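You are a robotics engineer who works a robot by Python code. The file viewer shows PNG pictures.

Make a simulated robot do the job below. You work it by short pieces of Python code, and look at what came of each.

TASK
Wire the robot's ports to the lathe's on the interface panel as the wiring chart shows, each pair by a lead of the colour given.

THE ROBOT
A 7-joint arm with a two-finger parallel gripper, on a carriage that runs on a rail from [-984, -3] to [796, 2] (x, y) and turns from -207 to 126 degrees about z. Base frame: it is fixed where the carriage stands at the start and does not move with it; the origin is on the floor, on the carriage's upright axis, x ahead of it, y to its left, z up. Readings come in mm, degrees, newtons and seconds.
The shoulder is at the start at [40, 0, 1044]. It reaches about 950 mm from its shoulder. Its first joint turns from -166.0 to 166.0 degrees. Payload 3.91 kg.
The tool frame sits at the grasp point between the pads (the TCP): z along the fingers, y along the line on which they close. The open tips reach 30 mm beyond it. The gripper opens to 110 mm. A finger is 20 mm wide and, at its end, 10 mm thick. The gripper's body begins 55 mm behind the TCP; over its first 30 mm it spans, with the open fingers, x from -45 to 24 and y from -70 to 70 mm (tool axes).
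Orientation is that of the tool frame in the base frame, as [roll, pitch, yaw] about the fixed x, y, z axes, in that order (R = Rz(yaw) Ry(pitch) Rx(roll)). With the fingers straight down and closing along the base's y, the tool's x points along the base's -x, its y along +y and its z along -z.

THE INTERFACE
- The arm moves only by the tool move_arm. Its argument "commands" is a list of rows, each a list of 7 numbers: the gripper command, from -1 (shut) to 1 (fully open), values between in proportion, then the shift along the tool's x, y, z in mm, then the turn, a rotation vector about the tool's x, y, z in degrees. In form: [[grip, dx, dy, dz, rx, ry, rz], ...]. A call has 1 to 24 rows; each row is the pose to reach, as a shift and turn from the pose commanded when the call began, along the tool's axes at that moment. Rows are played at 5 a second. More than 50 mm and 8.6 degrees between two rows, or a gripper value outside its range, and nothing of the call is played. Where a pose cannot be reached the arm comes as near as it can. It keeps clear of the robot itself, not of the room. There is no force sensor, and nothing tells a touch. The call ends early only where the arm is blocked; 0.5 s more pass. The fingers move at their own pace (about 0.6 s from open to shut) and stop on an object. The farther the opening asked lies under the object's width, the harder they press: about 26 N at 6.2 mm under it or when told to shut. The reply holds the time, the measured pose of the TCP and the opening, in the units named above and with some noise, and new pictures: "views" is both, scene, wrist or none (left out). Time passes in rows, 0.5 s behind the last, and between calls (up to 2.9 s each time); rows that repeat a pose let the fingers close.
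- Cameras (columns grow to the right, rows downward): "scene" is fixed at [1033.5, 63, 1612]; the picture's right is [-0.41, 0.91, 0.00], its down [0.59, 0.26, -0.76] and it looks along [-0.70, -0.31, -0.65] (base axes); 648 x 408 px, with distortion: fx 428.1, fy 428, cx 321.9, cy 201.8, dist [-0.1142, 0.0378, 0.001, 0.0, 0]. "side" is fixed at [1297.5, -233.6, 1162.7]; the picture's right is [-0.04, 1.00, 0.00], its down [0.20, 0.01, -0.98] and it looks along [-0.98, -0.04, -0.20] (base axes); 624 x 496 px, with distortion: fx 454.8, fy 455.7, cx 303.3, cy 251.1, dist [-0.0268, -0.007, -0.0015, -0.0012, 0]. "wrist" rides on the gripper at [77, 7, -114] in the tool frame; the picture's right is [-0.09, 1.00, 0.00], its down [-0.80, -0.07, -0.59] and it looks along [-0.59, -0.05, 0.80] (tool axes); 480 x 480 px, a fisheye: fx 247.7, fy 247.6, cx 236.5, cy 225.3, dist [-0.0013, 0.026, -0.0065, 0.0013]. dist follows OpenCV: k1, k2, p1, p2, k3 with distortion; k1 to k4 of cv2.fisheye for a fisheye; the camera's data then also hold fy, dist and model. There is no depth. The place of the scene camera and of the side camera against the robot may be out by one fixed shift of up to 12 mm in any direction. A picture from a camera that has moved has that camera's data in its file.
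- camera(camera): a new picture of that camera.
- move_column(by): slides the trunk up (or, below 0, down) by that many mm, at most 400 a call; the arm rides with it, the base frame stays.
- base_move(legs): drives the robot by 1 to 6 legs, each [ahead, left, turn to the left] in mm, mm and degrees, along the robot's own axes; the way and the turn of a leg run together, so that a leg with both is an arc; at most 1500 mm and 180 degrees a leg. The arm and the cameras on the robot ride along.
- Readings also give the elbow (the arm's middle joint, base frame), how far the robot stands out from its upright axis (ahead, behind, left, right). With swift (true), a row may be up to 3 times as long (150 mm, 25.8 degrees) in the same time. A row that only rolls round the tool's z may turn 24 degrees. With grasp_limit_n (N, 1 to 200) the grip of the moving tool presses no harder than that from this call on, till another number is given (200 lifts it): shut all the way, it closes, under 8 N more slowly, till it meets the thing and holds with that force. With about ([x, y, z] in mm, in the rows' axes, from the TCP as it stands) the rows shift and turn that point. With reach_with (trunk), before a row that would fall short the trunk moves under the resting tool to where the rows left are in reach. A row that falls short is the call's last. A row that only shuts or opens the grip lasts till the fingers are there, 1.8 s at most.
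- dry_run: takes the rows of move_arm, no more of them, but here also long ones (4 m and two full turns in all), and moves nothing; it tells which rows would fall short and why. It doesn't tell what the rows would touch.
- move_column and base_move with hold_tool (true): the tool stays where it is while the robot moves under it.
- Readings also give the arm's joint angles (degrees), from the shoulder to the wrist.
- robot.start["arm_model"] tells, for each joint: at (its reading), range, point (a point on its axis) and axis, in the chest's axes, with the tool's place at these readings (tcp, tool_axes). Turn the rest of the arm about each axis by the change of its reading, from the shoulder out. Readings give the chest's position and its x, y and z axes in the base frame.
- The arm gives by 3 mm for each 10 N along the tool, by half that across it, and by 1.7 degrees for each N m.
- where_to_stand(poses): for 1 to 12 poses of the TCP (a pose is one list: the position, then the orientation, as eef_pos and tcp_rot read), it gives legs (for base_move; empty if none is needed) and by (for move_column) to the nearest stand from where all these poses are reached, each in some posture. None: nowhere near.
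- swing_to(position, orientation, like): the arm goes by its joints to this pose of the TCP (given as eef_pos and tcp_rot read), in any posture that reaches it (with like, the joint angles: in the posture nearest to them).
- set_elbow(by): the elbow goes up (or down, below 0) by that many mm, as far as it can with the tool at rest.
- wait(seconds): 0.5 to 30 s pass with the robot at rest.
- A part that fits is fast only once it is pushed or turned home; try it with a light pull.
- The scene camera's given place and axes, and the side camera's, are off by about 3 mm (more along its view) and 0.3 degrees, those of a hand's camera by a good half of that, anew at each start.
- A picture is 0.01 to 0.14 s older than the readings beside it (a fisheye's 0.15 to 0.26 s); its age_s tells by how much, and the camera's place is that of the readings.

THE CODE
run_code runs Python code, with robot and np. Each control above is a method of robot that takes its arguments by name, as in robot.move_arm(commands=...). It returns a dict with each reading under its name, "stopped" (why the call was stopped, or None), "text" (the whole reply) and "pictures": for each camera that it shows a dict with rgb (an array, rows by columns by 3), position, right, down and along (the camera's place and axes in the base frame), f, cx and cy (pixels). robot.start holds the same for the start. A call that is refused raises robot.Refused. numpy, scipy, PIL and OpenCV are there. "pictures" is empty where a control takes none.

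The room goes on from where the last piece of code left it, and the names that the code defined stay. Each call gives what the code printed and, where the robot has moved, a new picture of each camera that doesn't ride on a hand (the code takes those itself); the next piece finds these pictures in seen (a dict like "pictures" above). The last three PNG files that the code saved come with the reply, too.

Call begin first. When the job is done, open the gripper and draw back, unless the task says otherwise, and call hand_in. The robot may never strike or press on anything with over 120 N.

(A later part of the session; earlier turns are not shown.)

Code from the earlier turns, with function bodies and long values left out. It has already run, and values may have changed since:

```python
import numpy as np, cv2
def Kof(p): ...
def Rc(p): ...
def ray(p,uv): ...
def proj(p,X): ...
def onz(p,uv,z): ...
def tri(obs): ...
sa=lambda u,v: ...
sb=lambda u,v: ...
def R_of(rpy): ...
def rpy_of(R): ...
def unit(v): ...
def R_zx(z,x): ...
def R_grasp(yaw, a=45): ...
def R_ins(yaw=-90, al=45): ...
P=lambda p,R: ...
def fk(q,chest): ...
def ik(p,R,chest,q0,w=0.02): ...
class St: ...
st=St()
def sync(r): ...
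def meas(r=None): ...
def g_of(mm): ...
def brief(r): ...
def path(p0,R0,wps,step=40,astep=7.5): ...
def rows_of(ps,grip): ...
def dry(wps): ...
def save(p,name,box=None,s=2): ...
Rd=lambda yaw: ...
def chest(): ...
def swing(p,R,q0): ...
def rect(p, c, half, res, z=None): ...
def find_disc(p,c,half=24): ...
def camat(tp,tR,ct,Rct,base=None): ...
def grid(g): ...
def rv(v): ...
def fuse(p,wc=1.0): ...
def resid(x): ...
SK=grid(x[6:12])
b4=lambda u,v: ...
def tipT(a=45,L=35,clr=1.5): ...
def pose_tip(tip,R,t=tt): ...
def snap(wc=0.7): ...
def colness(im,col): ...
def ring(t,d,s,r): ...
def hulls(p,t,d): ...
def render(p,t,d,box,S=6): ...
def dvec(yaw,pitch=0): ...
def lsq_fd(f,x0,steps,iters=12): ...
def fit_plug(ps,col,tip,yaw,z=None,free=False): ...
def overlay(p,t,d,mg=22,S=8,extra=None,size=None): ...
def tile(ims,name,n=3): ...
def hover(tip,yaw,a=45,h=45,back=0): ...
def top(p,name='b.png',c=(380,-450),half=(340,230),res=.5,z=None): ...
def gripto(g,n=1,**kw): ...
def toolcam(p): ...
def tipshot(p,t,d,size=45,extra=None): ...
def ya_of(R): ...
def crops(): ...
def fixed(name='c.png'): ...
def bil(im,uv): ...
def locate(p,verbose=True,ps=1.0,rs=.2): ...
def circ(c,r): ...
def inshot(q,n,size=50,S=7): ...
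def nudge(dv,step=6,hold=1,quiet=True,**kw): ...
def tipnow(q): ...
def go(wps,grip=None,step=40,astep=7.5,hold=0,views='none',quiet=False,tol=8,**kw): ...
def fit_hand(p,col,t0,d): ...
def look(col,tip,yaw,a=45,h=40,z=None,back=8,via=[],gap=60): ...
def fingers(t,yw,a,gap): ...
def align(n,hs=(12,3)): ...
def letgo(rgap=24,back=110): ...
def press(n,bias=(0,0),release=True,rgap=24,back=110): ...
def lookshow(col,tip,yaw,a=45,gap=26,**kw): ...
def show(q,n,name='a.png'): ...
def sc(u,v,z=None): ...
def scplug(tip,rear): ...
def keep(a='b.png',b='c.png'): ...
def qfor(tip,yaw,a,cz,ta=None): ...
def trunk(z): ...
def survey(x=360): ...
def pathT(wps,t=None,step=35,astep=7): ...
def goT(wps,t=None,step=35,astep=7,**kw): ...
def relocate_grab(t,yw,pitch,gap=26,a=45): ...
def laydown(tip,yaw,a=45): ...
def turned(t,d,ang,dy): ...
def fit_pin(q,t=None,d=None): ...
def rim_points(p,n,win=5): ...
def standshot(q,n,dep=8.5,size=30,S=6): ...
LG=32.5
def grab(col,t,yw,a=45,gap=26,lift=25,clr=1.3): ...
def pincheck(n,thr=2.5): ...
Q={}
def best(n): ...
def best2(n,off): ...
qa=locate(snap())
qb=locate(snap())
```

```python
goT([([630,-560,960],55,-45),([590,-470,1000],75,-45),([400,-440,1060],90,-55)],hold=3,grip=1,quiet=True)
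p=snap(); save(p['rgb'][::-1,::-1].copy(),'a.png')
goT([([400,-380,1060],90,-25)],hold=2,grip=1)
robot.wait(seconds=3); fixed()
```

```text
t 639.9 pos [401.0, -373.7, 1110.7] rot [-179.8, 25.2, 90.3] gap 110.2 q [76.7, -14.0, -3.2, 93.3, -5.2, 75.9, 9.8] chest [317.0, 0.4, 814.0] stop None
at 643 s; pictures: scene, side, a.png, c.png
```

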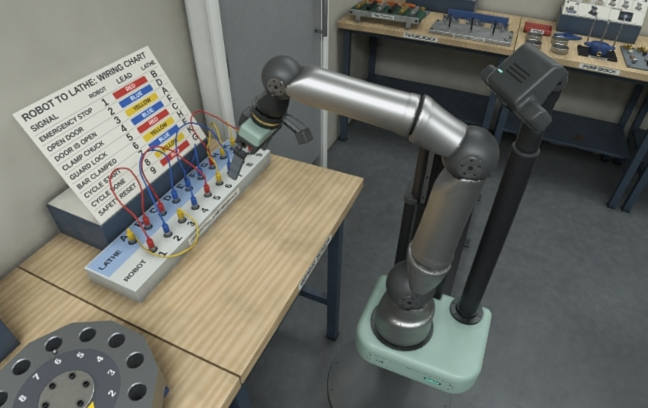

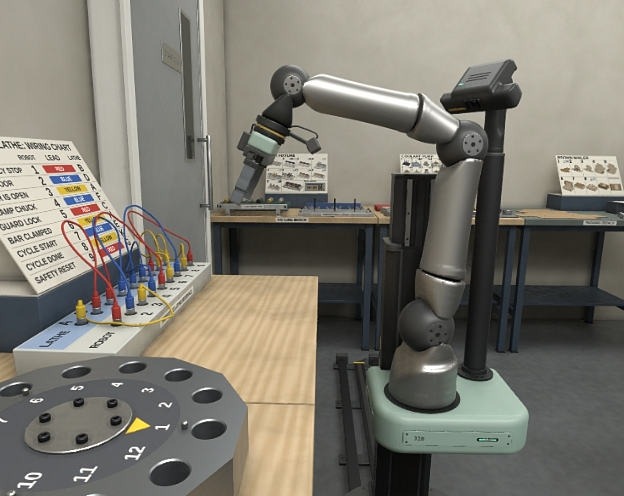

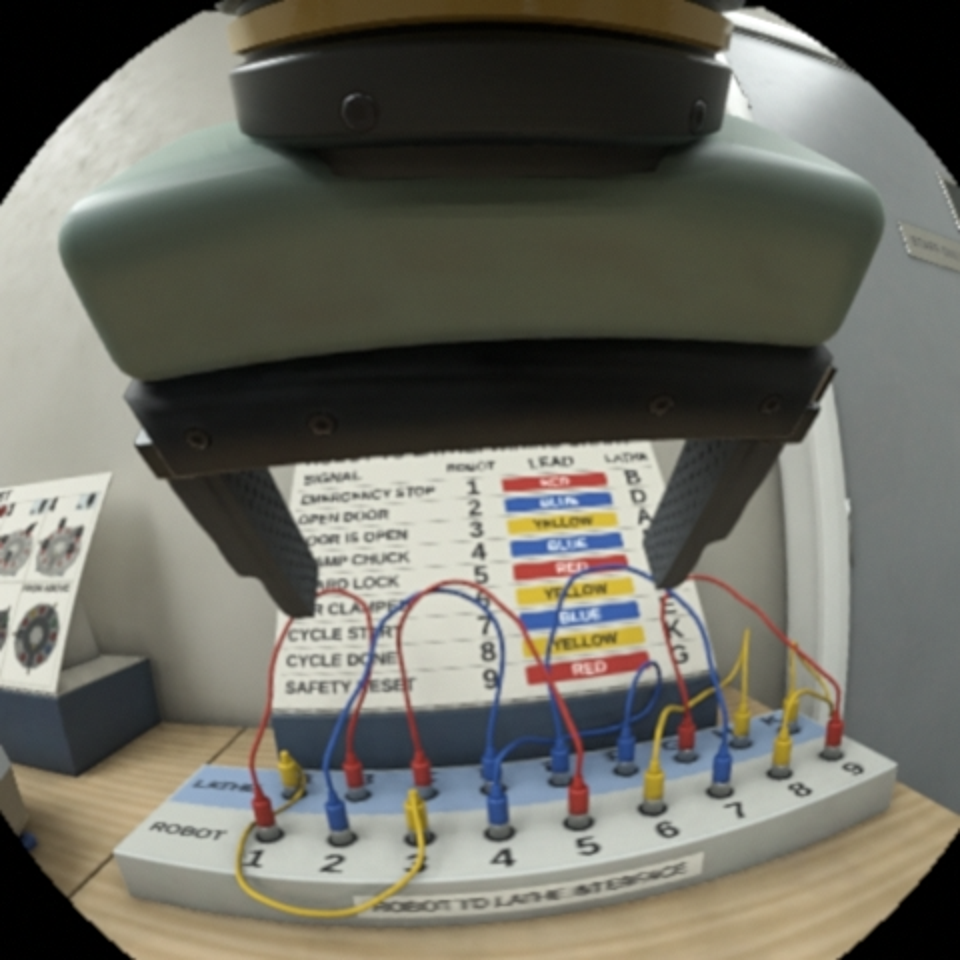

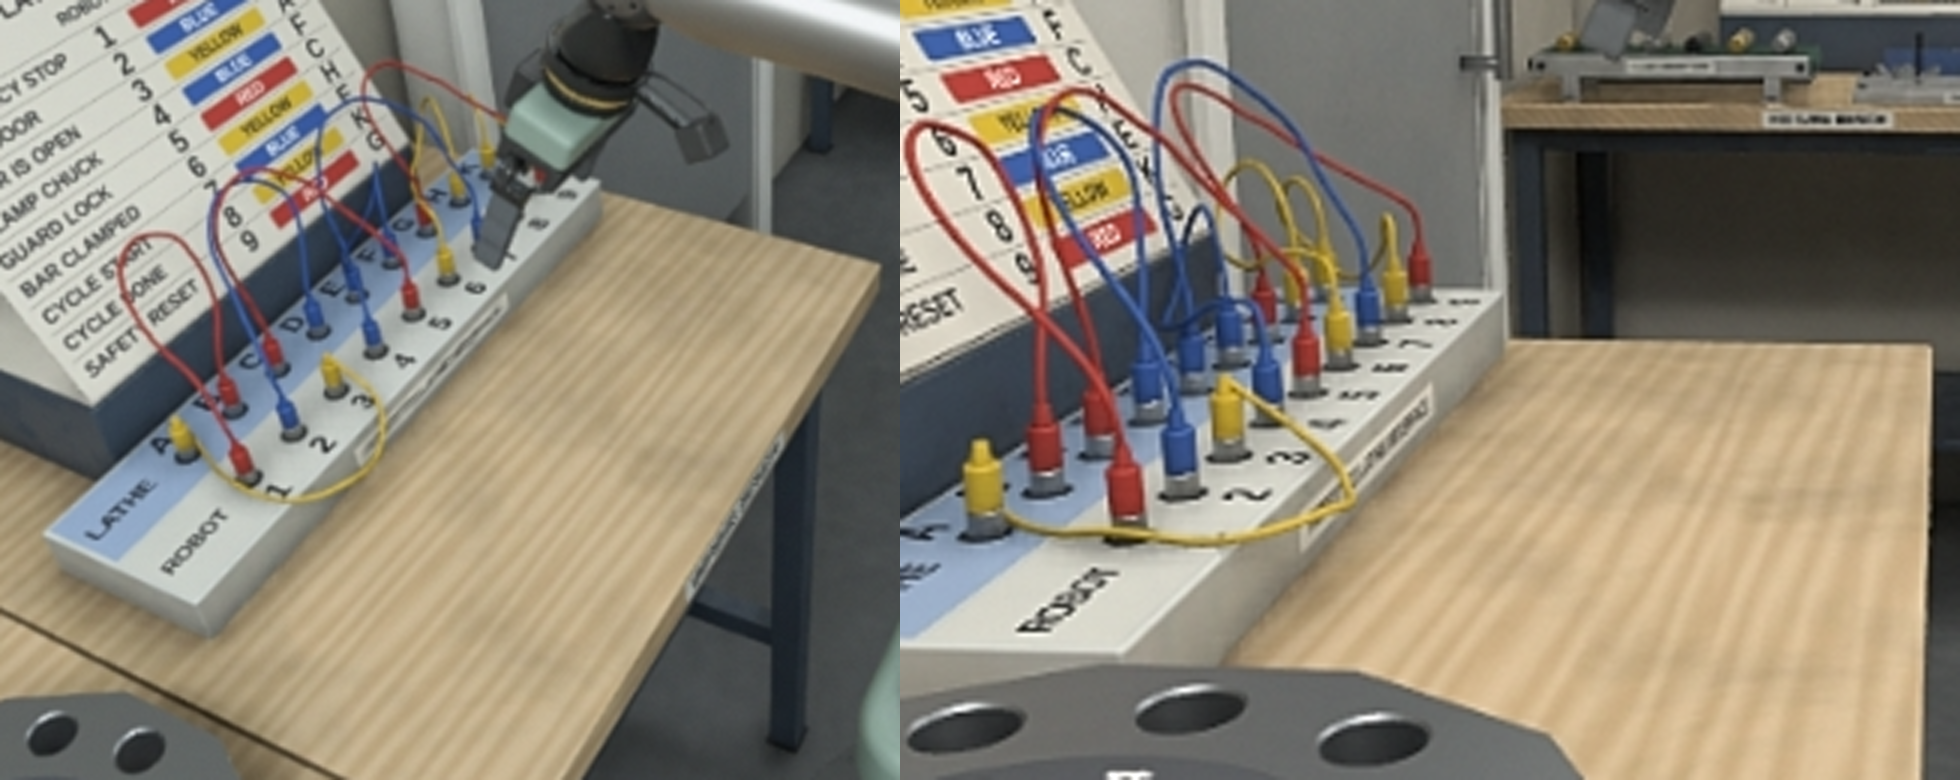

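Request:
hand_in()

```text
Handed in.
```

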